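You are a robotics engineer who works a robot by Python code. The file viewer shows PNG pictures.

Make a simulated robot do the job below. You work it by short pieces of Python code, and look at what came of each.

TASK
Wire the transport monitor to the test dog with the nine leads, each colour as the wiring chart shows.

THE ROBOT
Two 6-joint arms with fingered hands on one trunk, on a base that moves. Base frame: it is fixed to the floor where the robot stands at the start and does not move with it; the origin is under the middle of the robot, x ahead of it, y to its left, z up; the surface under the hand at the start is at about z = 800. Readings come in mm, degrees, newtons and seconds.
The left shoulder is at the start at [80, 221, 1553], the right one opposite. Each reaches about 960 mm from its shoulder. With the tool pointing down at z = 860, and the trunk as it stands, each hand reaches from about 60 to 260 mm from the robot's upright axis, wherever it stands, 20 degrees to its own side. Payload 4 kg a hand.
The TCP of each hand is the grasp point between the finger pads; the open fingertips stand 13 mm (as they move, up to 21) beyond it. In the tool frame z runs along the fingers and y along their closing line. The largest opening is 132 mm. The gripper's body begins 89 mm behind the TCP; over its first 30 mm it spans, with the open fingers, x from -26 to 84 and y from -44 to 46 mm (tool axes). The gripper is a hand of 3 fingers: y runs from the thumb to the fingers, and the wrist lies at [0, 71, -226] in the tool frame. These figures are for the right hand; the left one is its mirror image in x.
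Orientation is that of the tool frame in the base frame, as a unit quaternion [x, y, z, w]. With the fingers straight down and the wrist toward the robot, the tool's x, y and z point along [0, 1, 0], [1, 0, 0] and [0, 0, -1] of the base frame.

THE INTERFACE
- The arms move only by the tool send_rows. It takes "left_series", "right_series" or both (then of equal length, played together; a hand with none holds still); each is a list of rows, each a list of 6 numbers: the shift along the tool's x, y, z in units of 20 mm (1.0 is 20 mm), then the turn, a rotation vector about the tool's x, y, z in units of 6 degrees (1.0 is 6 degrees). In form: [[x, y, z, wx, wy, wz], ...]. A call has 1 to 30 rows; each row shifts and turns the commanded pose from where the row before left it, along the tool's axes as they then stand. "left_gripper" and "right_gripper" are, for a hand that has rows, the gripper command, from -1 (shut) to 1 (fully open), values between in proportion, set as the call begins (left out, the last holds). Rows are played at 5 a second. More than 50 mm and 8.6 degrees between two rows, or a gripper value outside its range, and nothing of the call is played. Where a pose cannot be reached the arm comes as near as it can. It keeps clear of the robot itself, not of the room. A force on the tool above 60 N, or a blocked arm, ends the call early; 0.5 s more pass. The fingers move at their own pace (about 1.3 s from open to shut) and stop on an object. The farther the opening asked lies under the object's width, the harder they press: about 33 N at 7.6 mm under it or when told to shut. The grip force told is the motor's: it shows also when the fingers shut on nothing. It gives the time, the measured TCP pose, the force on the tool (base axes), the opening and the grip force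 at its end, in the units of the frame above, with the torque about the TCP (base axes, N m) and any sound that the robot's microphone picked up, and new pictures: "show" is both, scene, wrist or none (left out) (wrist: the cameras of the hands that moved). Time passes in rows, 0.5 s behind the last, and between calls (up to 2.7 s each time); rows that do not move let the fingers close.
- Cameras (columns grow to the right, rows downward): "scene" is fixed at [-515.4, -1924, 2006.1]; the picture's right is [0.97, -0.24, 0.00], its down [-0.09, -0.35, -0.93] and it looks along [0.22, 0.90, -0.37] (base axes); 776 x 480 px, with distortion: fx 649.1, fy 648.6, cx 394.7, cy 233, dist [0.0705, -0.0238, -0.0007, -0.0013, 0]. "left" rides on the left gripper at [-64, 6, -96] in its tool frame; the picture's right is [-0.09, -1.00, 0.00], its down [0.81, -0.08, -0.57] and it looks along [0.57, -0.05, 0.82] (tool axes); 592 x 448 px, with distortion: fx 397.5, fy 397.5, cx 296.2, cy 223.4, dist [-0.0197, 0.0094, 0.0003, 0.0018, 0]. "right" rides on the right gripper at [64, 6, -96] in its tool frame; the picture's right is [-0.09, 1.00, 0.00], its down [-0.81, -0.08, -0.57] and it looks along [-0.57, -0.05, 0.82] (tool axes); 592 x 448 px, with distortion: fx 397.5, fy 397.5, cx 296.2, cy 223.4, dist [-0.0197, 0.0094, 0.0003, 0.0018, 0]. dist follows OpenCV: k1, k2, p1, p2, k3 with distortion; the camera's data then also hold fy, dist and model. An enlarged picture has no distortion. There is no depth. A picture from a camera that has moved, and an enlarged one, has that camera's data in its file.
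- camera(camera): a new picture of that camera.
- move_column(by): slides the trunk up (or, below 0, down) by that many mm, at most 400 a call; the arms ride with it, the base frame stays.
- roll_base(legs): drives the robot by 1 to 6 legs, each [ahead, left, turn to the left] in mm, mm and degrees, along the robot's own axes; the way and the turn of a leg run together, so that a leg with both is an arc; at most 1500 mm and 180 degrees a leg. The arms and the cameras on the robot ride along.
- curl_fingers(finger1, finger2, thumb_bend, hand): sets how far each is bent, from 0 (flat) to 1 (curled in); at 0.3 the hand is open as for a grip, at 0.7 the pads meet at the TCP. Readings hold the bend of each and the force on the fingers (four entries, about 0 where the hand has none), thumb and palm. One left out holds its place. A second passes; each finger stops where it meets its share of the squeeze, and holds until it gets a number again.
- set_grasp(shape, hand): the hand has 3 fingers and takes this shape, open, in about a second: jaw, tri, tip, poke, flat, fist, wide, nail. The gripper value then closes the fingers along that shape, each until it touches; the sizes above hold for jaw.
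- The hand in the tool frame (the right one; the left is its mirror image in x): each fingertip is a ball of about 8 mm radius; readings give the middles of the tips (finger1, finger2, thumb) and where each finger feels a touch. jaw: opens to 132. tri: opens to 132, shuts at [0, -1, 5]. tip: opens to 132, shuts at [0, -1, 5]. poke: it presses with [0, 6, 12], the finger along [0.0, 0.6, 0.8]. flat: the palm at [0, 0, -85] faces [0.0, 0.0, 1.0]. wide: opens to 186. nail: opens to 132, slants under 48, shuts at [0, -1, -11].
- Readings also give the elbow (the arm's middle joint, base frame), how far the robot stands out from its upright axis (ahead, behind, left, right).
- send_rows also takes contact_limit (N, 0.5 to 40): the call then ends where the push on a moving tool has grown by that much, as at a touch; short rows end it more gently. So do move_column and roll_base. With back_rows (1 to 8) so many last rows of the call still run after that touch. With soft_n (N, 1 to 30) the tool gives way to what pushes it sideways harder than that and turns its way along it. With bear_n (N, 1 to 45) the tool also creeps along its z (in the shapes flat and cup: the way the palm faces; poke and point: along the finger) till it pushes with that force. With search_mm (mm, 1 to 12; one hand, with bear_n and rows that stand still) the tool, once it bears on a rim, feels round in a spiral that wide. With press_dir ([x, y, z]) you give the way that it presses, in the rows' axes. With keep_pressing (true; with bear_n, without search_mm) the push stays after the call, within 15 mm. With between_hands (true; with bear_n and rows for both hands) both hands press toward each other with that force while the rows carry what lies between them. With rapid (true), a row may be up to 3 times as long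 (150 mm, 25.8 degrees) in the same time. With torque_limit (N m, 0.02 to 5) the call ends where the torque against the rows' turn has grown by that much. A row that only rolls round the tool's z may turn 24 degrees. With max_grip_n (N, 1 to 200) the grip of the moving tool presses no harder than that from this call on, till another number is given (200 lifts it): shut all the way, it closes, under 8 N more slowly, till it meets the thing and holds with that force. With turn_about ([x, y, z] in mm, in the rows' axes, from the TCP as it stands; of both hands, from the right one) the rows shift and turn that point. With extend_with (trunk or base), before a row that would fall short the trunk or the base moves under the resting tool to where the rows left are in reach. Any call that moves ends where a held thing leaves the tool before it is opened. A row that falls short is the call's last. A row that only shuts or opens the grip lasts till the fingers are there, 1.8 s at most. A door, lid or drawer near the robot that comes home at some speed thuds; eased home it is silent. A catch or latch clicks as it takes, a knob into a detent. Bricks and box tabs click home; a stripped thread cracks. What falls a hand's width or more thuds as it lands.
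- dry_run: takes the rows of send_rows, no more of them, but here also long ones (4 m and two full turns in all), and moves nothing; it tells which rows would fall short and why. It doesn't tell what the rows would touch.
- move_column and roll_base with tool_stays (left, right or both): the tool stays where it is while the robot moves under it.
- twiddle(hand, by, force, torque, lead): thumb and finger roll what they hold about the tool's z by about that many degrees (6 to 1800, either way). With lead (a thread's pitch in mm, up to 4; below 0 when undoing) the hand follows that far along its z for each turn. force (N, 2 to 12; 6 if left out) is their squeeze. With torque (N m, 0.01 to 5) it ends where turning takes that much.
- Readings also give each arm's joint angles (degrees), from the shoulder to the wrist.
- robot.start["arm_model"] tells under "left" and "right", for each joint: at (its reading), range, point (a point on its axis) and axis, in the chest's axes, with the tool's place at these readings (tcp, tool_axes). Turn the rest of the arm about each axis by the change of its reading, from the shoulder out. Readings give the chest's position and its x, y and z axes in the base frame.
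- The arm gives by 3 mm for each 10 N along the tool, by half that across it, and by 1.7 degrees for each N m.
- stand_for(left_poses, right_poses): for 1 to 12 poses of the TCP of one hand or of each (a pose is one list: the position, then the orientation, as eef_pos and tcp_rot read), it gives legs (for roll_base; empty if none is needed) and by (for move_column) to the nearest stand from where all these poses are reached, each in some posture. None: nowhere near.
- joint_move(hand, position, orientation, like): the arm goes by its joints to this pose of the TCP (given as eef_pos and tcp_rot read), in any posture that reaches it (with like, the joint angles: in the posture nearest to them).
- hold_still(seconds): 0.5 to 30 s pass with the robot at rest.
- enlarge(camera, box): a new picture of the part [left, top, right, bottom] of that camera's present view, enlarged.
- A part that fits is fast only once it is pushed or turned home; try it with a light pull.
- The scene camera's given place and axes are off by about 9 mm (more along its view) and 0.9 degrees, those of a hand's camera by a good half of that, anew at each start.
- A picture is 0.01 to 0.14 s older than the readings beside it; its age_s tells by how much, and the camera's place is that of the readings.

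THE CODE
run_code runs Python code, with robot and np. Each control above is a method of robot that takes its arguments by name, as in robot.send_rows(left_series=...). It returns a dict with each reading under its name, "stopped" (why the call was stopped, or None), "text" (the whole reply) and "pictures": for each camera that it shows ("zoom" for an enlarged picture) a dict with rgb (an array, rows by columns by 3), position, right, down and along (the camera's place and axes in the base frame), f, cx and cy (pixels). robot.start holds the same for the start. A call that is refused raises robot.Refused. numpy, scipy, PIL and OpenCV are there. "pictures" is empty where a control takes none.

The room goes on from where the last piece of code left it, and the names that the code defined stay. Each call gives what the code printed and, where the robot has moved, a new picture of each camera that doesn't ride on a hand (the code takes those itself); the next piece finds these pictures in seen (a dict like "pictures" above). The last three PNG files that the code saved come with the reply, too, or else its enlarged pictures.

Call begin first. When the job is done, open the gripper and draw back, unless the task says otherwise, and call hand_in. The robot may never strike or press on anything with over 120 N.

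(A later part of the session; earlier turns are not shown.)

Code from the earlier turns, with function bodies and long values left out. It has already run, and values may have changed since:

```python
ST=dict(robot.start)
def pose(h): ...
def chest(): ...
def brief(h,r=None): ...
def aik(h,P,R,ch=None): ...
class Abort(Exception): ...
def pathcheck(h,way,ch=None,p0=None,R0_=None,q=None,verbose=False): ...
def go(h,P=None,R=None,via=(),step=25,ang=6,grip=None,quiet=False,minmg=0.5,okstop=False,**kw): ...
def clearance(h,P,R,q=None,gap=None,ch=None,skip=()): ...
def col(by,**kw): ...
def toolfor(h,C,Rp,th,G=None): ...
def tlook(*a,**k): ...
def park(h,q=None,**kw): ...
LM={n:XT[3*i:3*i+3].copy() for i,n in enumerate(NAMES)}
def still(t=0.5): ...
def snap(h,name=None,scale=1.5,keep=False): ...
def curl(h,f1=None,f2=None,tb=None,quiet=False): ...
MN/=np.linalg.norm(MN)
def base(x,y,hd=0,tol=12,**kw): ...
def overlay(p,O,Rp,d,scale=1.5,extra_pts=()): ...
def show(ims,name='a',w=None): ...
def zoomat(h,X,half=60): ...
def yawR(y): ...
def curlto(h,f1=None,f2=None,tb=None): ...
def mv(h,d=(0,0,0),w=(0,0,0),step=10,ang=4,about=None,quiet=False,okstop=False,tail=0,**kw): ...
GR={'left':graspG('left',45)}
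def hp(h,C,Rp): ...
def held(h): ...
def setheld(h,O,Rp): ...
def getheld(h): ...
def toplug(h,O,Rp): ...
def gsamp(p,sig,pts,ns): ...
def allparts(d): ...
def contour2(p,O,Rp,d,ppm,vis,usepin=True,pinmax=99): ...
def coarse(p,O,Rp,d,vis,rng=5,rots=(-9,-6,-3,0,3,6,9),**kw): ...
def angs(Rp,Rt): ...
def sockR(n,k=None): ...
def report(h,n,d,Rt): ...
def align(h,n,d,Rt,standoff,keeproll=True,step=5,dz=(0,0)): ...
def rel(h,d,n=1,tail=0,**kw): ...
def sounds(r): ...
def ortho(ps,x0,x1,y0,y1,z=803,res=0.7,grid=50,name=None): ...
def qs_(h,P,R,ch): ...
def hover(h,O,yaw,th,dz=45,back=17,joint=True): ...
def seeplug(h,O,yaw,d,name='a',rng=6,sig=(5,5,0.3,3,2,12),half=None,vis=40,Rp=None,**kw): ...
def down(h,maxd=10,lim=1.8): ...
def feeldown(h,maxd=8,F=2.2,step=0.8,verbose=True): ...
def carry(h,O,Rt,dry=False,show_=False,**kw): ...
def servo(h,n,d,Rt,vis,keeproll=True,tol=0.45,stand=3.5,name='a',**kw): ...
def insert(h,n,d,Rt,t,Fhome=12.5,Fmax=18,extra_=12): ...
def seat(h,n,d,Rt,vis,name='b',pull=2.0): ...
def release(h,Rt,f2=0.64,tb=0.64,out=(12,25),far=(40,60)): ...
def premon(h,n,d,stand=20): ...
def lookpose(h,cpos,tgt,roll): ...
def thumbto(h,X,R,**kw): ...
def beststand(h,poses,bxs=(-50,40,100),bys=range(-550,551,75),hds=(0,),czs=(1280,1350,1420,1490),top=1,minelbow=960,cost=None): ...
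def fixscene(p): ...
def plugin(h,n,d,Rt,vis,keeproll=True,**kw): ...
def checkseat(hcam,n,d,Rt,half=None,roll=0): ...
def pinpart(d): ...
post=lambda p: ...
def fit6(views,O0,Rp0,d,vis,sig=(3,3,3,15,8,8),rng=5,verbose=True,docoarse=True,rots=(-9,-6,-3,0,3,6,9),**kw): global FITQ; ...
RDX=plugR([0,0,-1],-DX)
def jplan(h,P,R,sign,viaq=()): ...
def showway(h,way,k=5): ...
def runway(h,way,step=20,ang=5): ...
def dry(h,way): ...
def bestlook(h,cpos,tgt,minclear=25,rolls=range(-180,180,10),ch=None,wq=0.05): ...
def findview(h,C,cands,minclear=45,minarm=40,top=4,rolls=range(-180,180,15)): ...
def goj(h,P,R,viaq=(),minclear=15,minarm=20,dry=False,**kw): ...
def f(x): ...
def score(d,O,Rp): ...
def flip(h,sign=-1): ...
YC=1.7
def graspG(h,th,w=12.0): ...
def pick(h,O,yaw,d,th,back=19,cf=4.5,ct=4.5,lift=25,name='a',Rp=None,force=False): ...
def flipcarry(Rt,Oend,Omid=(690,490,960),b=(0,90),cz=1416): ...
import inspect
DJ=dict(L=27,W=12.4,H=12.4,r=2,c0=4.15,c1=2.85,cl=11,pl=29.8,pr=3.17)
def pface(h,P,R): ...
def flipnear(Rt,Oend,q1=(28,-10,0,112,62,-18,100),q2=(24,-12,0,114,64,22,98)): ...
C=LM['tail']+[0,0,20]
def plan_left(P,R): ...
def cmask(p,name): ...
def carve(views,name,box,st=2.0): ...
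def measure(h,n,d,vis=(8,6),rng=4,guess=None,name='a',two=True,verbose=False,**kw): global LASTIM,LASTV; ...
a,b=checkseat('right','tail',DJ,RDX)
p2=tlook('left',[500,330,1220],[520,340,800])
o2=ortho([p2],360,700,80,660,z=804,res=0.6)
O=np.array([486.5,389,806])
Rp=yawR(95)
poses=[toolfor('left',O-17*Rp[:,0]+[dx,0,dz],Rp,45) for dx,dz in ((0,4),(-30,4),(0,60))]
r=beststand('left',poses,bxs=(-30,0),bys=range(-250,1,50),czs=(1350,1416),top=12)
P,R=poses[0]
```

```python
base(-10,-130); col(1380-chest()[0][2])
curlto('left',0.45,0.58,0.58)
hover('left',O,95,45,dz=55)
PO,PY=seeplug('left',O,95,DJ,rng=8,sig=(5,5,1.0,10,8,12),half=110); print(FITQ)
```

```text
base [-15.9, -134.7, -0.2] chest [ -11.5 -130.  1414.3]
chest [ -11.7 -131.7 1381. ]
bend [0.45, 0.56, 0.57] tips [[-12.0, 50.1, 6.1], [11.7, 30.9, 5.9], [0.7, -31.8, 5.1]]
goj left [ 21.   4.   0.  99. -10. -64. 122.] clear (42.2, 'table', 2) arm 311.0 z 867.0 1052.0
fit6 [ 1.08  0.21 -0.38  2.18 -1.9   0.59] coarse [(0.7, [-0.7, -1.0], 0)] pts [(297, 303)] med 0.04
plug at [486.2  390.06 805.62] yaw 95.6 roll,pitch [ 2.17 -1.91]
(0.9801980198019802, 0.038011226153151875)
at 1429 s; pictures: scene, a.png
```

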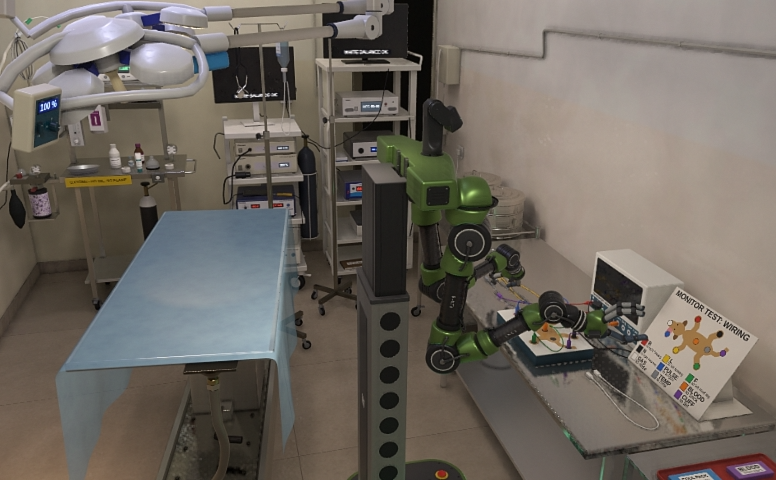

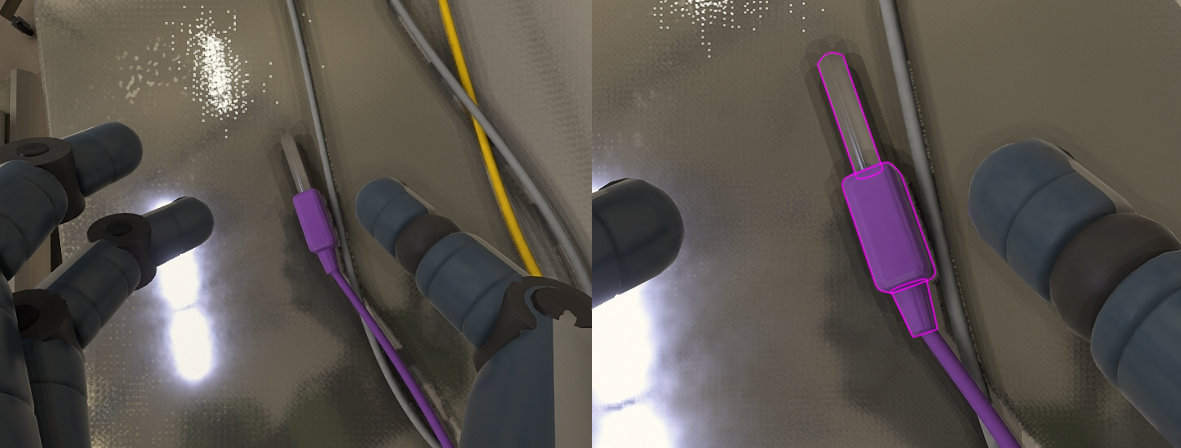

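```python
h='left'
def tipw(h,i):
    P,R=pose(h); return P+R@np.array(ST[h+'_fingertips'][i])
curlto(h,0.45,0.5,0.66)
T=tipw(h,2); tgt=np.array([507,375,816.])
print(T)
go(h,pose(h)[0]+(tgt+[0,0,12]-T),step=10,quiet=True); still(); T=tipw(h,2); print(T,tipw(h,1),tipw(h,0))
r=rel(h,tgt-T,3,2,contact_limit=2) if 'kw' in str(inspect.signature(rel)) else rel(h,tgt-T,3,2); print(tipw(h,2),ST[h+'_finger forces'],ST[h+'_mean force'])
i0=snap(h)['rgb']
for i in range(4):
    r=rel(h,[-7,0,0],2,2); print(tipw(h,2).round(1),ST[h+'_finger forces'],ST[h+'_mean force'])
    if np.linalg.norm(ST[h+'_mean force'])>4: break
i1=snap(h)['rgb']; show([i0,i1],'a')
```

```text
bend [0.45, 0.5, 0.66] tips [[-12.3, 49.2, 4.7], [12.2, 40.6, 4.7], [-0.4, -16.1, 3.3]]
[506.6  369.03 861.37]
[506.9  374.43 828.47] [450.46 382.53 839.61] [453.49 400.89 857.72]
[506.3  376.03 815.07] [0.0, 0.0, 0.0, 0.0, 0.0, 0.0] [0.19, -0.13, 0.04]
[500.3 375.3 814. ] [0.0, 0.0, 0.0, 0.0, 0.1, 0.1] [-0.02, -0.17, -0.22]
[494.6 376.8 815.9] [0.0, 0.1, 0.1, 0.0, 0.1, 0.0] [0.11, -0.04, -0.11]
[486.7 375.4 816.1] [0.1, 0.1, 0.0, 0.1, 0.1, 0.1] [-0.04, -0.17, 0.49]
[480.6 377.5 814.7] [0.0, 0.0, 0.0, 0.0, 0.2, 0.1] [0.37, -0.17, 0.39]
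at 1437 s; pictures: scene, a.png
```

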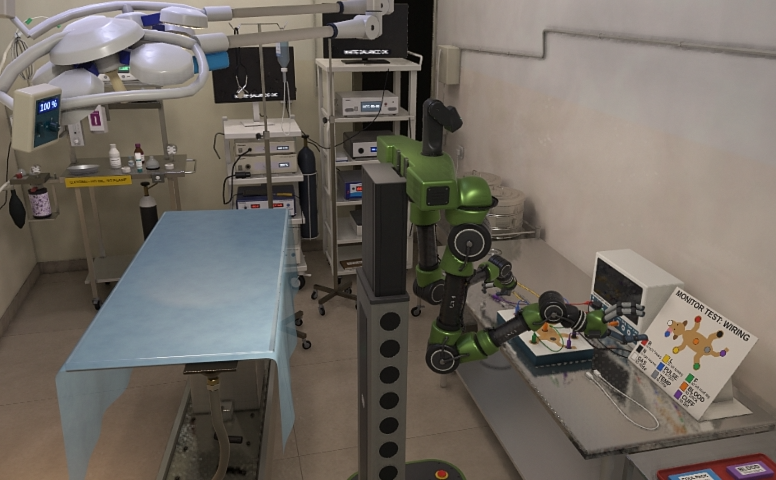

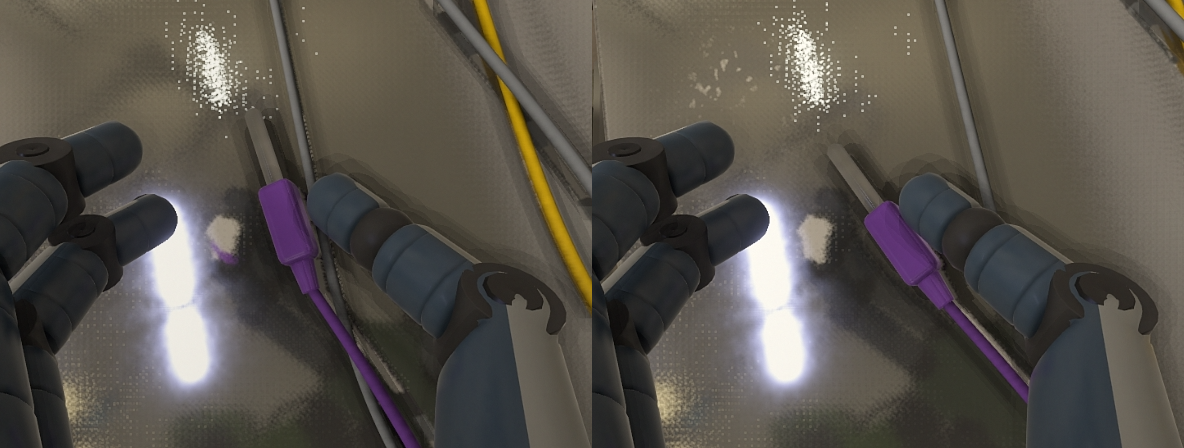

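```python
rel(h,[2,0,15],2,0); curlto(h,0.45,0.58,0.58); rel(h,[0,0,30],3,1)
z=zoomat(h,np.array([467,375,806.]),130); o=ortho([z],430,520,320,430,z=806,res=0.2,grid=10); show([snap(h)['rgb'],o],'b')
```

```text
bend [0.45, 0.57, 0.57] tips [[-12.3, 49.2, 4.7], [11.7, 29.0, 5.2], [0.3, -30.6, 3.8]]
at 1440 s; pictures: scene, b.png
```

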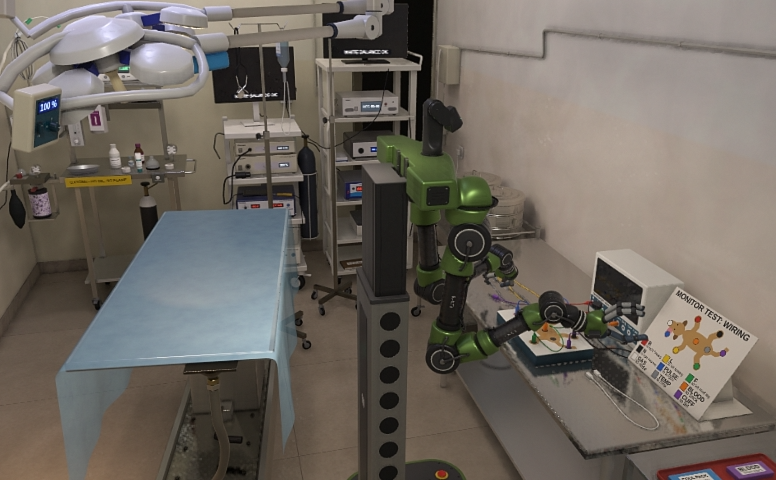

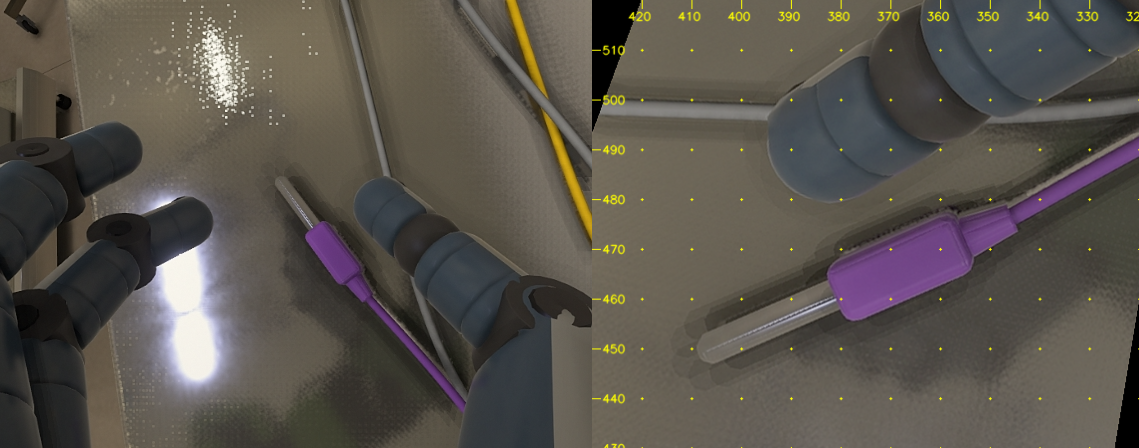

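```python
O=np.array([461,381,806.]); Rp=yawR(113)
for dz in (4,55):
    P,R=toolfor(h,O-17*Rp[:,0]+[0,0,dz],Rp,45); print([(t[0].round(),round(t[1]),clearance(h,P,R,t[0])) for t in aik(h,P,R)])
hover(h,O,113,45,dz=50,joint=False)
PO,PY=seeplug(h,O,113,DJ,rng=8,sig=(5,5,1.0,10,8,12),half=100); print(FITQ)
```

```text
[(array([ 18.,   7.,   0.,  88., -24., -62., 147.]), 25, (-8.0, 'table', 2)), (array([ 18.,   7.,   0.,  88., 156.,  62., -33.]), 8, (-8.0, 'table', 2))]
[(array([ 18.,   7.,   0.,  96., -23., -69., 143.]), 29, (42.1, 'table', 2)), (array([ 18.,   7.,   0.,  96., 157.,  69., -37.]), 7, (42.1, 'table', 2))]
fit6 [ 0.14 -2.07 -1.07  2.02 -2.15  0.04] coarse [(0.74, [2.1, -0.7], 0)] pts [(300, 304)] med 0.04
plug at [462.86 381.94 804.93] yaw 113.0 roll,pitch [ 2.02 -2.15]
(0.9868421052631579, 0.03706659365407226)
at 1441 s; pictures: scene, a.png
```

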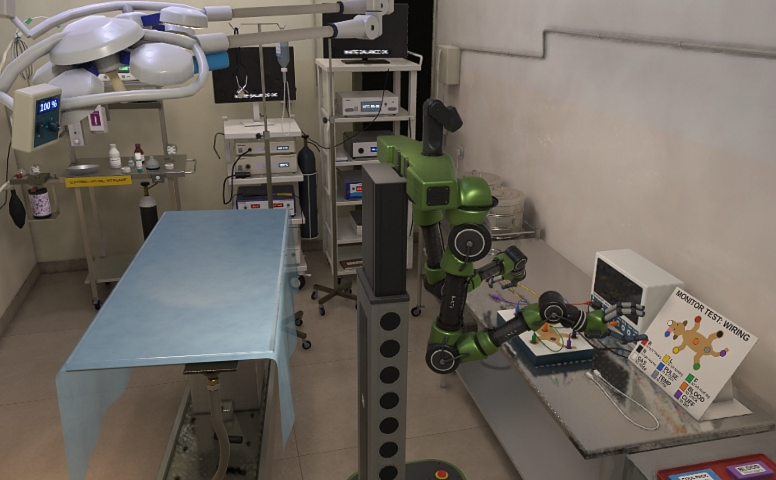

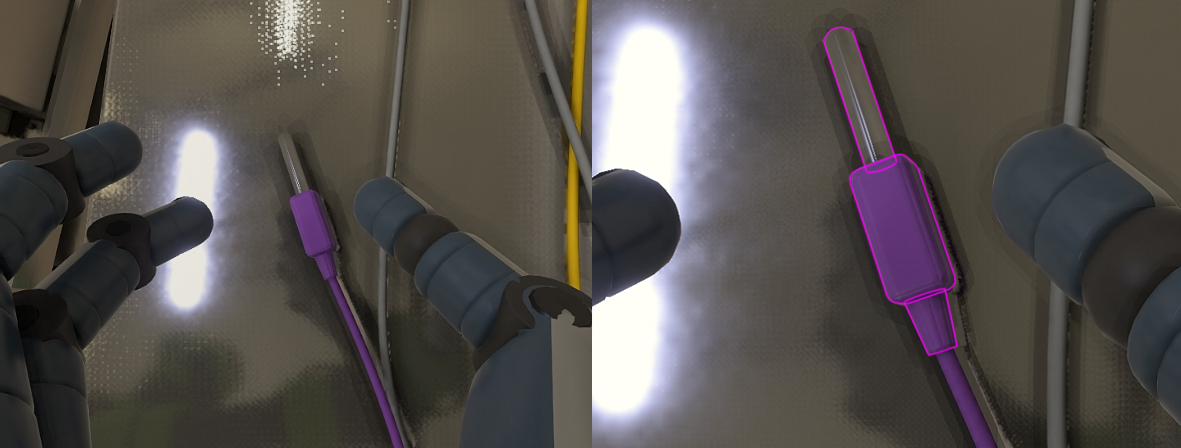

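```python
PO,PY=seeplug(h,PO*[1,1,0]+[0,0,806],113,DJ,rng=4,half=100,name=None)
pick(h,PO,PY,DJ,45)
```

```text
fit6 [-0.11 -0.09 -0.36  2.62 -1.62  0.15] coarse [(0.76, [0.2, 0.2], 0)] pts [(298, 303)] med 0.04
plug at [462.98 381.87 805.64] yaw 113.1 roll,pitch [ 2.62 -1.63]
bend [1.0, 0.64, 0.68] tips [[-12.2, -21.6, -42.9], [10.9, 17.5, 5.1], [0.1, -14.2, 4.9]]
feel 3 Fz 3.01 tips z [813.83 809.58] ff [0.0, 0.1, 0.0, 0.0, 4.6, 0.0] [None, None, [5.4, -15.0, 16.4]]
closed [[11.9, 11.0, 3.9], [-0.3, -8.6, 4.6]] 15.6
lifted ff [0.0, 14.8, 0.0, 0.1, 14.7, 0.0] [[11.9, 11.0, 3.9], [-0.3, -8.6, 4.6]] F [-0.18, 0.0, -0.33]
face rel pinch [17.91 -0.13 -5.01] [ 0.74 -0.79  2.42]
at 1453 s; pictures: scene, a.png
```

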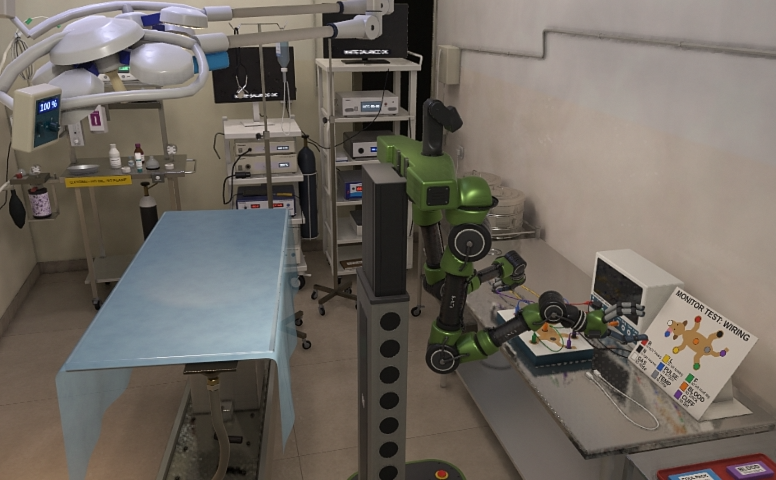

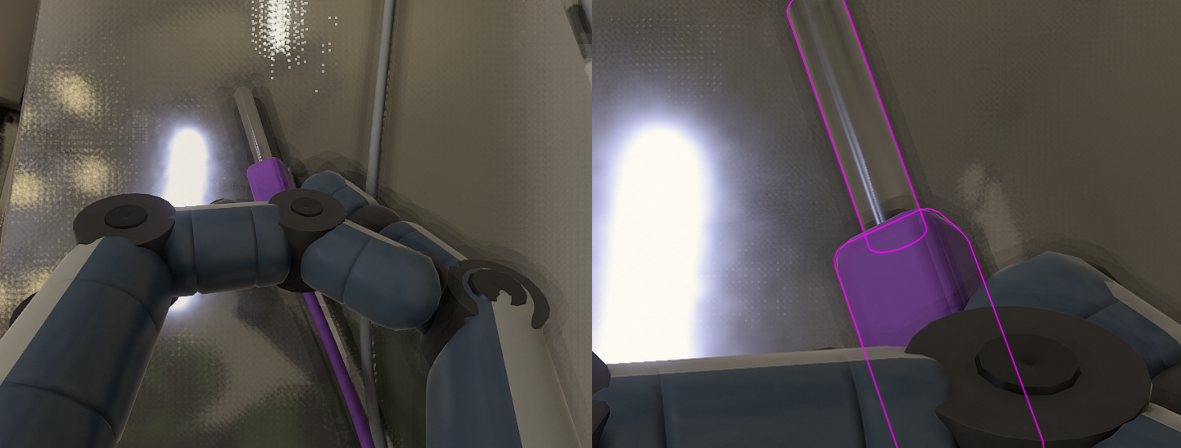

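```python
h='left'; O,Rp=getheld(h)
way=[toplug(h,[475,355,885],yawR(108)),toplug(h,[560,280,985],yawR(75)),toplug(h,[670,150,1020],yawR(35))]
print(pathcheck(h,way))
go(h,*way[-1],via=way[:-1],step=14,ang=3,quiet=True); brief(h)
col(1353-chest()[0][2],tool_stays=h); base(30,-200,tool_stays=h)
way=[toplug(h,[700,0,1015],yawR(10)),toplug(h,[700,-121,990],yawR(0))]
go(h,*way[-1],via=way[:-1],step=14,ang=3,quiet=True); brief(h)
C=LM['CUFF']-MN*30
z=robot.enlarge(camera='scene',box=[480,250,680,400]); show([snap('left')['rgb'],z['pictures']['zoom']['rgb']],'a')
o=findview('right',C,[[x,y,z] for x in (600,630,660) for y in (-360,-400,-440) for z in (1010,1050)],top=10)
```

```text
(np.float64(23.72366135241191), np.float64(2.951364983043163), array([  4.09,  18.31,   0.  , 108.86,  20.92, -91.28,  83.18]))
   > stopped in row 8 (left hand): the held thing left the tool; the commanded pose is now the measured one
left p [489.2 333.  903.1] z [-0.15  0.68 -0.72] x [-0.33 -0.72 -0.61] F [-0.2, 0.3, 0.2] gap 35.2 gf 0.0 q [ 14   4   0 105 -18 -73 136] stop: stopped in row 8 (left hand): the held thing left the tool; the commanded pose is now the measured one
Traceback (most recent call last):
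  File "code161", line 4, in <module>
    go(h,*way[-1],via=way[:-1],step=14,ang=3,quiet=True); brief(h)
    ~~^^^^^^^^^^^^^^^^^^^^^^^^^^^^^^^^^^^^^^^^^^^^^^^^^^
  File "code11", line 36, in go
    raise Abort('stopped: '+str(r['stopped']))
Abort: stopped: stopped in row 8 (left hand): the held thing left the tool; the commanded pose is now the measured one
at 1455 s; pictures: scene
```

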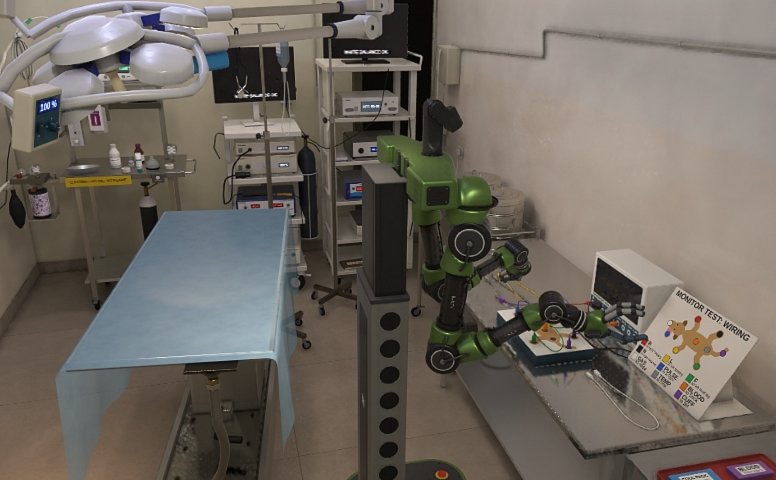

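```python
print(ST['text'][:1500] if 'text' in ST else '')
i0=snap(h)['rgb']
curlto(h,0.45,0.5,0.5)
mv(h,[0,0,40]); 
p=snap(h); show([i0,p['rgb']],'a')
show([ortho([p],400,640,220,480,z=806,res=0.35,grid=20)],'b')
```

```text
clock: 1455.3
left_eef_pos: [489.2, 333.0, 903.1]
left_tcp_rot: [-0.558, 0.739, 0.343, 0.156]
left_wrist_force: [-0.2, 0.3, 0.2]
left_ft_torque: [0.03, -0.02, -0.04]
left_finger_gap: 35.2
left_grasp_force: 0.0
left_shape: fingers
left_bend: [1.0, 0.74, 0.74]
left_finger forces: [0.0, 0.1, 0.1, 0.0, 0.0, 0.0]
left_fingertips: [[-11.9, -21.9, -43.8], [11.3, 0.3, -1.2], [0.0, -3.9, 1.1]]
left_joint angles: [14.4, 4.4, 0.0, 105.2, -18.3, -73.3, 135.5]
left_elbow: [129.5, 108.4, 1009.0]
right_eef_pos: [500.3, -545.2, 1161.8]
right_tcp_rot: [0.594, 0.205, 0.475, 0.616]
right_wrist_force: [-0.6, -0.4, 0.3]
right_ft_torque: [0.02, 0.02, 0.0]
right_finger_gap: 84.1
right_grasp_force: 0.1
right_shape: fingers
right_bend: [0.45, 0.45, 0.45]
right_finger forces: [0.0, 0.0, 0.1, 0.1, 0.1, 0.0]
right_fingertips: [[11.7, 48.8, 5.8], [-11.8, 49.3, 5.0], [0.3, -49.8, 3.2]]
right_joint angles: [20.5, -14.7, 0.0, 140.9, 0.6, -61.9, 19.8]
right_elbow: [11.8, -331.0, 1012.1]
left joints allow a turn about the tool's z of: [70.0, -30.0]
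trunk travel left (down, up): [-634.0, 206.0]
robot x, y, heading: [-15.9, -134.7, -0.2]
stands out: [572.0, 290.0, 480.0, 447.0]
chest position: [-12.0, -131.2, 1382.5]
chest axes: [[1.0, -0.0022, -0.0016], [0.0022, 1.0, -0.0003], [0.0016, 0.0003, 1.0]]
stopped in row 8 (left hand): the held thing left the tool; the commanded pose is now the measured one
bend [0.45, 0.5, 0.51] tips [[-11.6, 49.3, 5.3], [11.7, 41.6, 4.9], [0.5, -41.7, 3.7]]
left p [488.5 332.1 943.4] z [-0.15  0.68 -0.72] x [-0.33 -0.72 -0.61] F [0.5, 0.3, 0.0] gap 76.2 gf 0.2 q [ 14   6   0 110 -18 -80 133] stop: None
   err [-0.5 -0.8  0.3] 0.0
at 1459 s; pictures: scene, a.png, b.png
```

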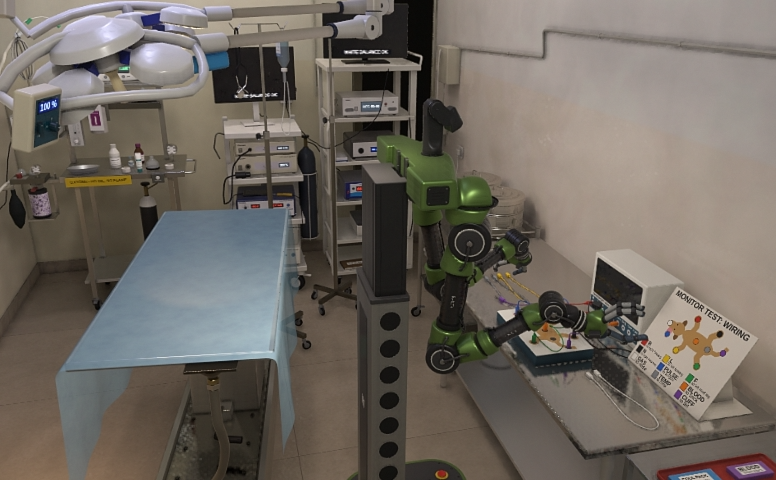

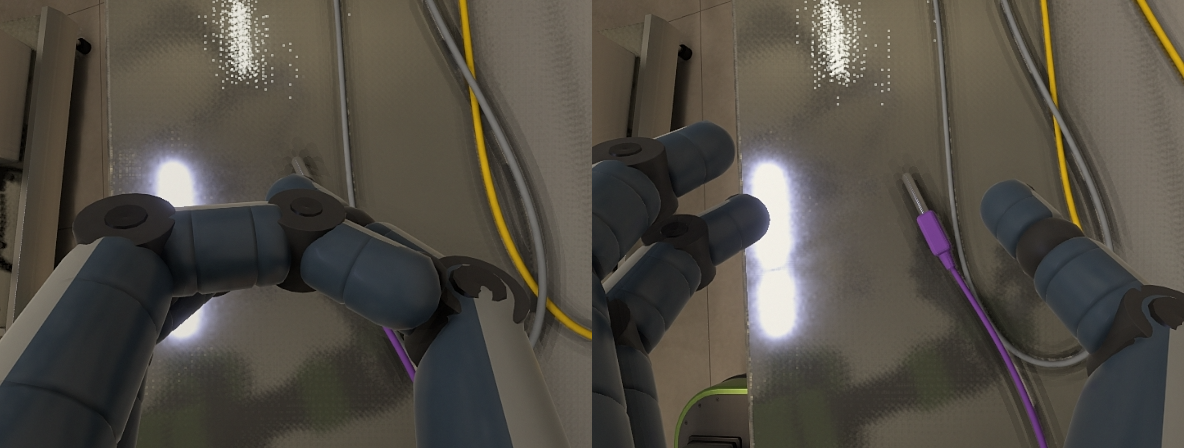

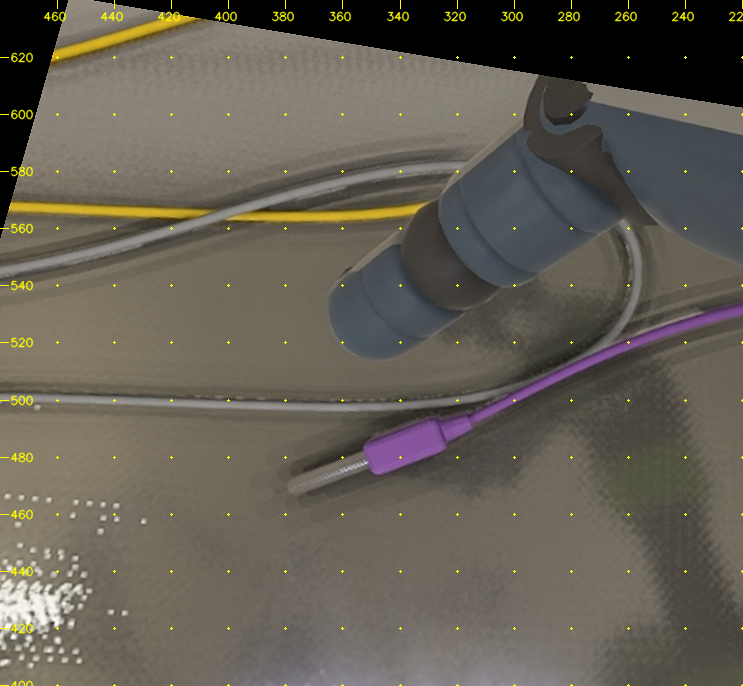

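```python
O=np.array([479,351,806.])
hover(h,O,108,42,dz=50,joint=False)
curlto(h,0.45,0.58,0.58)
PO,PY=seeplug(h,O,110,DJ,rng=8,half=100,name=None); print(FITQ)
Rp=yawR(PY); curlto(h,0.45,0.5,0.66)
tgt=PO-22*Rp[:,0]-20*Rp[:,1]; tgt[2]=816.; print(tgt)
T=tipw(h,2); go(h,pose(h)[0]+(tgt+[0,0,12]-T),step=10,quiet=True); still(); T=tipw(h,2)
r=rel(h,tgt-T,3,2); print(tipw(h,2),ST[h+'_finger forces'],ST[h+'_mean force'])
i0=snap(h)['rgb']
for i in range(4):
    r=rel(h,[-6.8,-0.8,0],2,2); print(tipw(h,2).round(1),ST[h+'_finger forces'],ST[h+'_mean force'])
    if np.linalg.norm(ST[h+'_mean force'])>4: break
rel(h,[2,0,15],2,0); curlto(h,0.45,0.58,0.58); rel(h,[0,0,30],3,1)
z=zoomat(h,np.array([465,345,806.]),130); o=ortho([z],420,520,290,400,z=806,res=0.22,grid=10); show([i0,snap(h)['rgb'],o],'b')
```

```text
bend [0.45, 0.57, 0.57] tips [[-11.6, 49.3, 5.3], [12.8, 30.1, 4.8], [0.0, -30.4, 4.8]]
fit6 [ 0.92 -0.96 -0.26  2.12 -1.49  0.31] coarse [(0.73, [0.7, -1.0], 0)] pts [(291, 300)] med 0.04
plug at [479.58 352.19 805.74] yaw 110.3 roll,pitch [ 2.12 -1.5 ]
(0.97, 0.037193228517801484)
bend [0.45, 0.5, 0.66] tips [[-11.6, 49.3, 5.3], [12.4, 41.1, 5.3], [0.5, -15.9, 3.8]]
[505.97 338.49 816.  ]
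[506.67 338.83 815.73] [0.0, 0.1, 0.0, 0.0, 0.0, 0.0] [0.17, -0.22, 0.35]
[500.1 339.3 816.3] [0.0, 0.0, 0.0, 0.0, 0.1, 0.1] [0.12, 0.38, 0.53]
[493.4 337.3 816.1] [0.0, 0.0, 0.0, 0.0, 0.3, 0.1] [-0.01, -0.06, -0.05]
[486.3 337.4 815.1] [0.1, 0.1, 0.0, 0.0, 0.2, 0.1] [0.4, 0.02, 0.0]
[478.6 336.9 815.2] [0.0, 0.1, 0.1, 0.0, 0.1, 0.1] [-0.18, -0.33, -0.24]
bend [0.45, 0.57, 0.57] tips [[-11.6, 49.3, 5.3], [12.3, 29.9, 4.6], [-0.4, -30.1, 5.3]]
at 1472 s; pictures: scene, b.png
```

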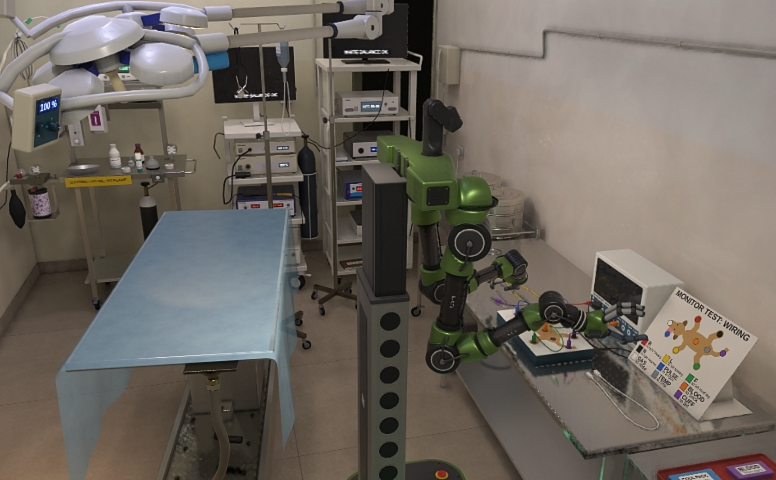

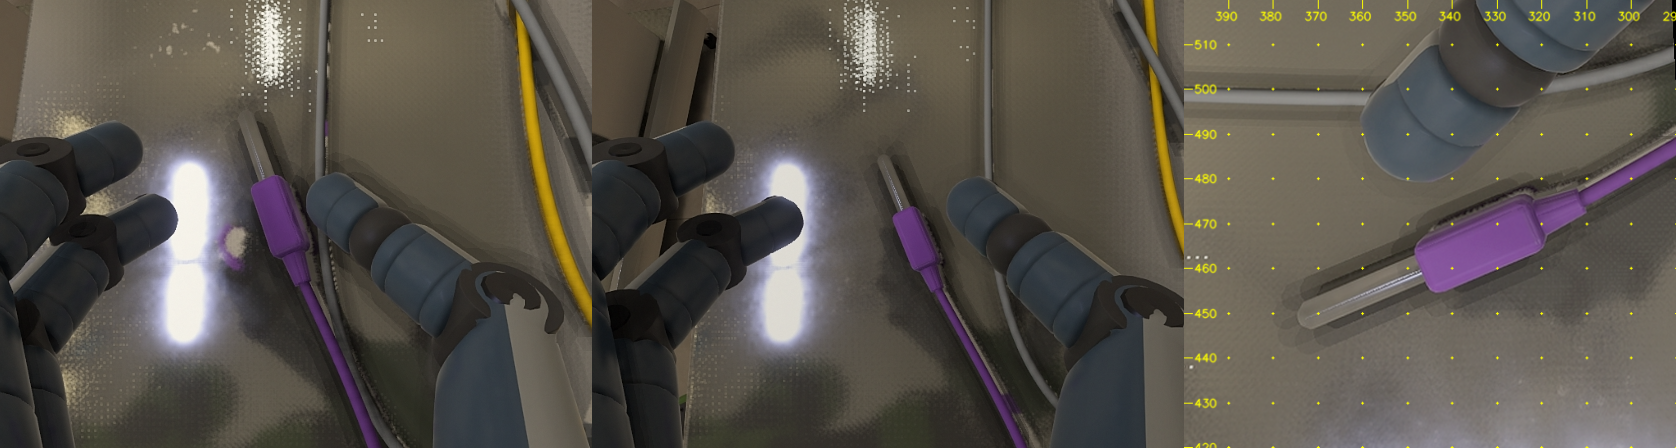

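```python
def pick(h,O,yaw,d,th,back=18,cf=4.5,ct=4.5,lift=20,name='a',Rp=None,force=False):
    Rp=yawR(yaw) if Rp is None else Rp; O=np.array(O,float); O[2]=806; GR[h]=graspG(h,th,d['W'])
    hy=np.sqrt((d['W']+12.3)**2-144)/2
    bf=lambda y:0.7-(y-8.3)/168; bt=lambda y:0.7-(-y-8.6)/168
    P,R=hp(h,O-back*Rp[:,0]+[0,0,26],Rp); go(h,P,R,step=10,ang=2,quiet=True)
    curlto(h,1.0,bf(YC+hy+cf),bt(YC-hy-ct)); rel(h,[0,0,-17],3,1)
    ok,ff=feeldown(h,10,F=2.5)
    pa=snap(h)
    if not force and (not ok or ff[1]>0.8 or ff[4]<0.5):
        show([pa['rgb']],name or 'a'); raise Abort('not down on the table with the thumb')
    r=curl(h,None,bf(YC+hy+1.3),bt(YC-hy-1.3),quiet=True); print('near',r[h+'_fingertips'][1:],r[h+'_finger forces'],r[h+'_wrist_force'])
    ok,ff=feeldown(h,5,F=7,step=0.6)
    r=curl(h,None,0.75,0.76,quiet=True); print('closed',r[h+'_fingertips'][1:],r[h+'_grasp_force'],r[h+'_wrist_force'])
    if r[h+'_grasp_force']<8: raise Abort('no grip')
    C=held(h)[0]; setheld(h,C+Rp[:,0]*back-Rp[:,2]*(10.3-d['H']/2),Rp)
    rel(h,[0,0,10],3,2); O2,Rp2=getheld(h); res=[]
    for i in range(2):
        still(1.0 if i==0 else 4); z=zoomat(h,O2+Rp2[:,0]*(8 if d['pl']>20 else 0),80)
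        O3,Rp3=fit6([z],O2,Rp2,d,6,sig=(5,4,0.7,4,1.5,10),rng=5,verbose=False); C,Rg=held(h); res.append(Rg.T@(O3-C))
        print('face rel pinch',res[-1],angs(Rp3,Rg),'ff',ST[h+'_finger forces'],ST[h+'_fingertips'][1:],'F',ST[h+'_mean force'])
        if i==0: z0=z
    global CREEP; CREEP=(z0,z)
    if name: show([pa['rgb'],overlay(z,O3,Rp3,d,1)],name)
    if Rg[:,0]@(O3-C)<15.5 or abs(angs(Rp3,Rg)[2])>14 or ST[h+'_grasp_force']<10: raise Abort('poor grasp')
    setheld(h,O3,Rp3); rel(h,[0,0,lift-10],2,1)
O=np.array([460,347,806.]); Rp=yawR(113)
P,R=toolfor(h,O-17*Rp[:,0]+[0,0,14],Rp,41); print([(t[0].round(),round(t[1]),clearance(h,P,R,t[0])) for t in aik(h,P,R)])
hover(h,O,113,41,dz=50,joint=False)
PO,PY=seeplug(h,O,113,DJ,rng=8,half=100,name=None); print(FITQ)
if FITQ[0]>0.85 and FITQ[1]<0.08: pick(h,PO,PY,DJ,41)
```

```text
[(array([ 12.,   6.,   0.,  89., -31., -65., 153.]), 19, (0.3, 'table', 2)), (array([ 12.,   6.,   0.,  89., 149.,  65., -27.]), 15, (0.3, 'table', 2))]
fit6 [ 0.29 -0.34 -0.37  2.83 -1.27 -0.67] coarse [(0.77, [0.4, -0.3], 0)] pts [(293, 299)] med 0.04
plug at [460.2  347.4  805.63] yaw 112.3 roll,pitch [ 2.84 -1.25]
(0.979933110367893, 0.03621235334592272)
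bend [1.0, 0.64, 0.67] tips [[-11.6, -22.7, -44.3], [13.3, 18.2, 5.1], [-0.2, -13.8, 3.7]]
feel 4 Fz 4.49 tips z [812.97 810.73] ff [0.0, 0.0, 0.1, 0.1, 6.8, 0.0] [None, None, [5.4, -10.6, 17.0]]
near [[11.7, 13.9, 4.6], [-0.2, -15.3, 2.6]] [0.0, 0.1, 0.0, 0.0, 6.1, 0.0] [-1.2, 1.2, 6.8]
feel 3 Fz 8.3 tips z [813.88 810.62] ff [0.1, 1.2, 0.0, 0.0, 8.9, 0.0] [None, [9.7, 11.5, 4.5], [5.3, -8.5, 14.3]]
closed [[12.2, 12.6, 6.2], [-0.1, -7.7, 4.5]] 12.1 [1.2, 0.3, 6.2]
face rel pinch [20.85  0.34 -5.66] [ 2.55 -0.17 -0.72] ff [0.0, 9.5, 0.0, 0.0, 9.6, 0.0] [[12.2, 12.6, 6.2], [0.4, -9.6, 3.9]] F [0.07, -0.11, 0.08]
face rel pinch [20.82  0.33 -5.61] [ 2.61 -0.2  -0.73] ff [0.0, 9.6, 0.0, 0.0, 9.6, 0.1] [[12.2, 12.6, 6.2], [0.4, -9.6, 3.9]] F [-0.03, -0.01, -0.07]
Traceback (most recent call last):
  File "code165", line 30, in <module>
    if FITQ[0]>0.85 and FITQ[1]<0.08: pick(h,PO,PY,DJ,41)
                                      ~~~~^^^^^^^^^^^^^^^
  File "code165", line 24, in pick
    if Rg[:,0]@(O3-C)<15.5 or abs(angs(Rp3,Rg)[2])>14 or ST[h+'_grasp_force']<10: raise Abort('poor grasp')
                                                                                  ^^^^^^^^^^^^^^^^^^^^^^^^^
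Abort: poor grasp
at 1496 s; pictures: scene, a.png
```

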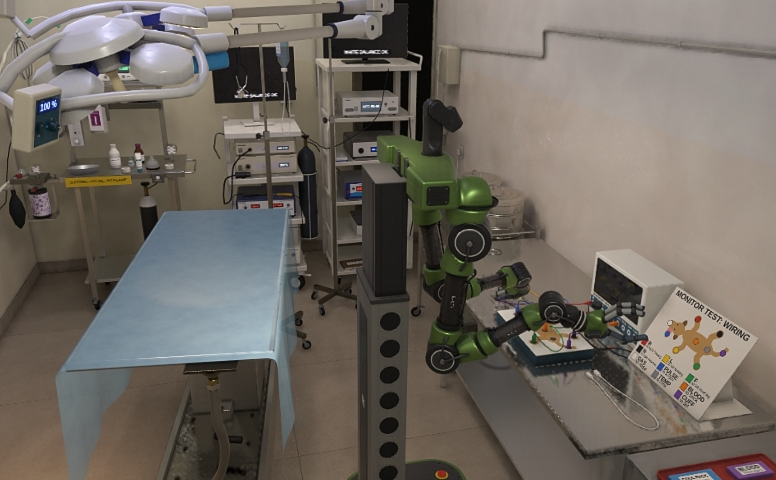

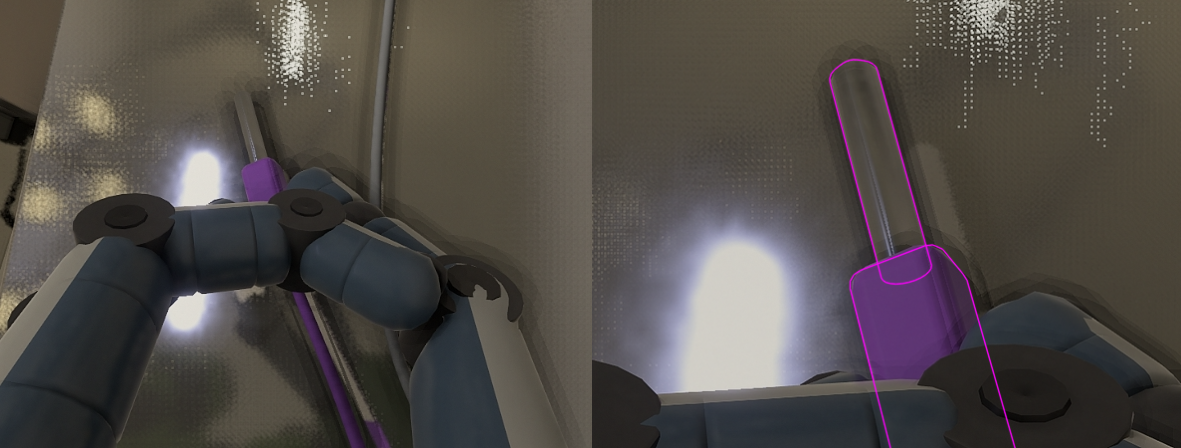

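```python
def inhand(h,d,name=None):
    O2,Rp2=getheld(h); z=zoomat(h,O2+Rp2[:,0]*(8 if d['pl']>20 else 0),80)
    O3,Rp3=fit6([z],O2,Rp2,d,6,sig=(5,4,0.7,4,1.5,10),rng=5,verbose=False); C,Rg=held(h)
    print('face rel pinch',Rg.T@(O3-C),angs(Rp3,Rg),'ff',ST[h+'_finger forces'],ST[h+'_fingertips'][1:],ST.get(h+'_touch'),np.round(FITQ,2))
    if name: show([overlay(z,O3,Rp3,d,1)],name)
    return O3,Rp3
r=curl(h,None,0.75,0.76,quiet=True); still(1); inhand(h,DJ)
for dv in ([6,-15,4],[-3,8,0],[8,-20,4]):
    rel(h,dv,2,1); still(1); inhand(h,DJ)
O3,Rp3=inhand(h,DJ,'a')
```

```text
face rel pinch [20.44 -0.03 -3.99] [-1.04 -1.87 -5.5 ] ff [0.0, 12.6, 0.0, 0.1, 12.8, 0.1] [[13.1, 14.9, 5.1], [-0.1, -7.2, 2.2]] [None, [9.4, 9.7, 4.9], [3.1, -1.7, 3.0]] [0.99 0.04]
face rel pinch [20.5   0.01 -4.04] [ 0.29 -2.05 -5.52] ff [0.0, 12.7, 0.0, 0.1, 12.7, 0.1] [[13.1, 14.9, 5.1], [-0.1, -7.2, 2.2]] [None, [10.5, 10.5, 4.9], [3.0, -0.2, 2.3]] [0.98 0.03]
face rel pinch [20.42 -0.05 -3.98] [-0.04 -1.91 -5.53] ff [0.1, 12.7, 0.0, 0.0, 12.7, 0.0] [[13.1, 14.9, 5.1], [-0.1, -7.2, 2.2]] [None, [9.8, 10.1, 5.3], [3.0, -1.1, 3.0]] [0.98 0.03]
face rel pinch [20.47 -0.03 -3.98] [-0.13 -2.03 -5.51] ff [0.0, 12.7, 0.0, 0.1, 12.6, 0.0] [[13.1, 14.9, 5.1], [-0.1, -7.2, 2.2]] [None, [9.1, 10.0, 5.1], [2.3, -0.7, 2.8]] [0.98 0.03]
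face rel pinch [20.42 -0.06 -3.92] [-0.41 -1.97 -5.47] ff [0.0, 12.7, 0.0, 0.1, 12.6, 0.0] [[13.1, 14.9, 5.1], [-0.1, -7.2, 2.2]] [None, [9.1, 10.0, 5.1], [2.3, -0.7, 2.8]] [0.98 0.03]
at 1504 s; pictures: scene, a.png
```

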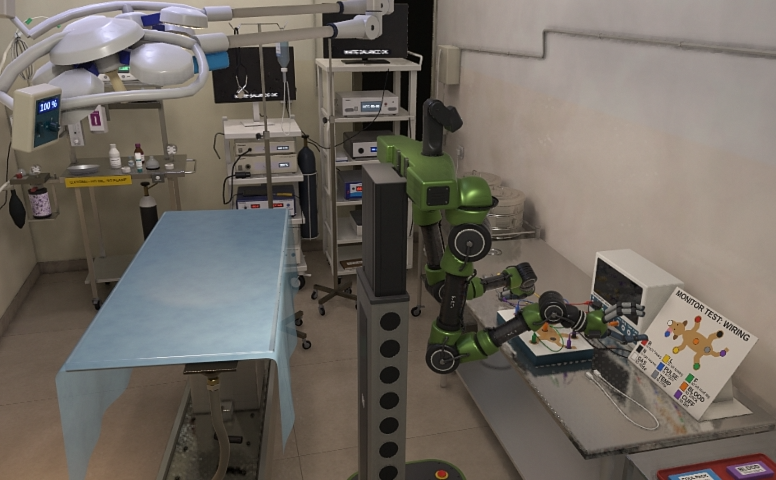

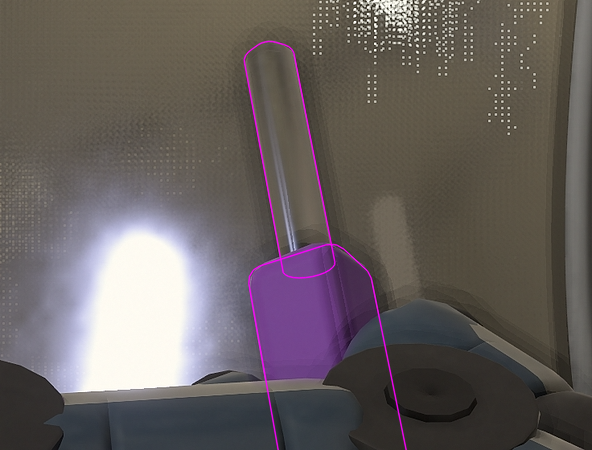

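```python
setheld(h,O3,Rp3); print(O3, angs(Rp3,yawR(0)))
for Ow,yw in (([490,312,850],100),([520,300,890],85),([560,295,930],65)):
    go(h,*toplug(h,Ow,yawR(yw)),step=8,ang=2.5,quiet=True); still(0.5); inhand(h,DJ)
snap(h,'a');
```

```text
[471.   322.17 822.64] [  1.96  -1.85 107.07]
face rel pinch [20.3  -0.07 -3.84] [-0.01 -2.1  -5.76] ff [0.0, 12.7, 0.0, 0.1, 12.7, 0.0] [[13.1, 14.9, 5.1], [-0.1, -7.2, 2.2]] [None, [8.5, 10.2, 4.7], [3.0, -1.6, 2.8]] [0.96 0.03]
face rel pinch [20.88  0.14 -4.91] [-1.89 -2.42 -6.6 ] ff [0.0, 12.6, 0.0, 0.1, 12.7, 0.1] [[13.1, 14.9, 5.1], [-0.1, -7.2, 2.2]] [None, [8.7, 10.0, 4.8], [3.0, -1.6, 2.6]] [0.96 0.06]
face rel pinch [20.66  0.04 -4.49] [-1.18 -2.35 -6.07] ff [0.0, 12.7, 0.1, 0.0, 12.7, 0.1] [[13.1, 14.9, 5.1], [-0.1, -7.2, 2.2]] [None, [8.9, 10.0, 5.3], [2.5, -0.7, 2.6]] [0.97 0.03]
at 1511 s; pictures: scene, a.png
```

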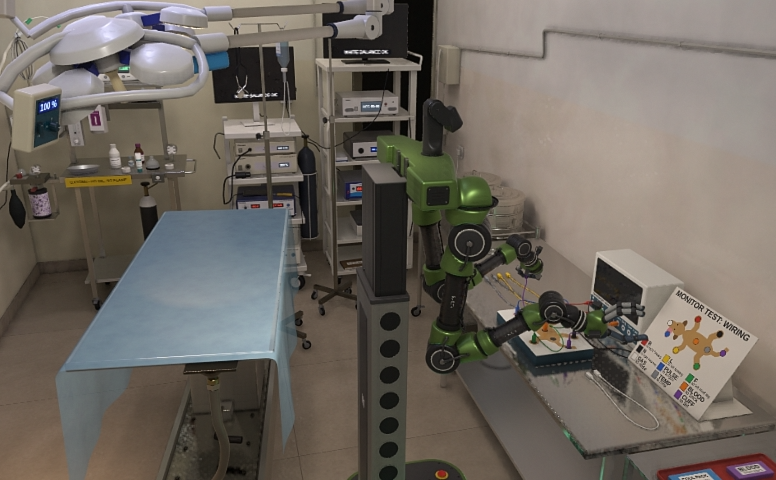

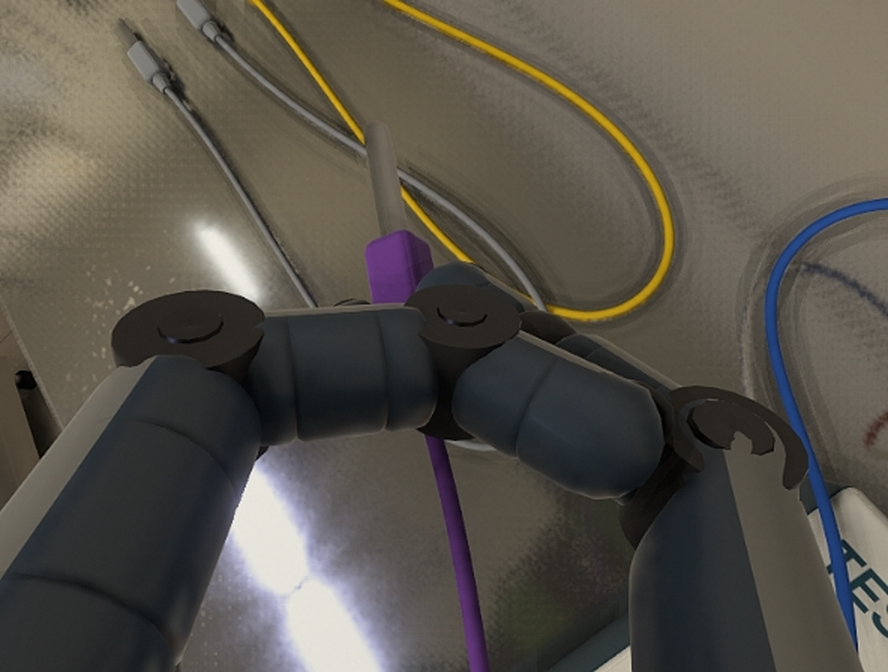

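```python
way=[toplug(h,[640,240,995],yawR(42)),toplug(h,[690,130,1015],yawR(25))]
go(h,*way[-1],via=way[:-1],step=10,ang=2.5,quiet=True); brief(h)
col(1353-chest()[0][2],tool_stays=h); base(30,-200,tool_stays=h)
way=[toplug(h,[705,0,1010],yawR(10)),toplug(h,[705,-121,985],yawR(0))]
go(h,*way[-1],via=way[:-1],step=10,ang=2.5,quiet=True); brief(h); inhand(h,DJ)
C=LM['CUFF']-MN*30
z=robot.enlarge(camera='scene',box=[480,250,680,400]); show([snap('left')['rgb'],z['pictures']['zoom']['rgb']],'a')
o=findview('right',C,[[x,y,z] for x in (600,630,660) for y in (-360,-400,-440) for z in (1010,1050)],top=10)
```

```text
left p [ 674.4  116.5 1025.3] z [ 0.63  0.38 -0.68] x [-0.76  0.12 -0.64] F [-0.3, -1.1, -0.1] gap 35.1 gf 12.7 q [  1  18   0 108  18 -88  81] stop: None
chest [ -11.  -130.5 1354.6]
base [33.7, -197.1, -0.4] chest [  34.7 -196.1 1356.2]
left p [ 685.6 -131.3  996.2] z [ 0.73  0.08 -0.68] x [-0.64  0.43 -0.63] F [-0.2, 0.3, -0.4] gap 35.1 gf 13.5 q [-14  16   0 111  24 -92  74] stop: None
face rel pinch [22.85  0.06 -3.38] [ 0.94 -2.21 -4.16] ff [0.1, 12.8, 0.1, 0.0, 12.9, 0.0] [[13.1, 14.9, 5.1], [-0.4, -6.3, 2.2]] [None, [9.6, 9.0, 5.0], [2.4, -1.2, 2.9]] [0.93 0.04]
(5.4, [600, -360, 1050], 15, 48, (89.1, 'chart2', 0), 55, [3, -2, 0, 99, 102, -61, 36])
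(5.0, [600, -400, 1050], 15, 46, (85.5, 'trolley', 18), 89, [9, -1, 0, 97, 106, -69, 38])
(5.0, [600, -440, 1050], 30, 45, (81.0, 'trolley', 18), 130, [12, -3, 0, 102, 106, -62, 54])
(4.8, [600, -360, 1010], 15, 47, (73.9, 'chart1', 1), 54, [3, 0, 0, 87, 112, -68, 20])
(4.8, [600, -400, 1010], 30, 48, (83.3, 'chart1', 1), 92, [6, -3, 0, 93, 116, -61, 34])
(4.8, [630, -360, 1050], 15, 51, (67.6, 'chart2', 0), 56, [2, 2, 0, 96, 100, -60, 44])
(4.4, [630, -400, 1050], 15, 47, (70.5, 'chart2', 0), 91, [8, 3, 0, 94, 104, -68, 45])
(4.4, [630, -440, 1050], 30, 48, (81.3, 'chart2', 0), 133, [12, 1, 0, 99, 103, -61, 62])
(4.2, [600, -440, 1010], 30, 45, (46.3, 'trolley', 18), 129, [12, -1, 0, 91, 116, -70, 39])
(4.2, [630, -360, 1010], 15, 48, (54.5, 'chart2', 0), 55, [3, 4, 0, 85, 111, -67, 28])
at 1526 s; pictures: scene, a.png
```

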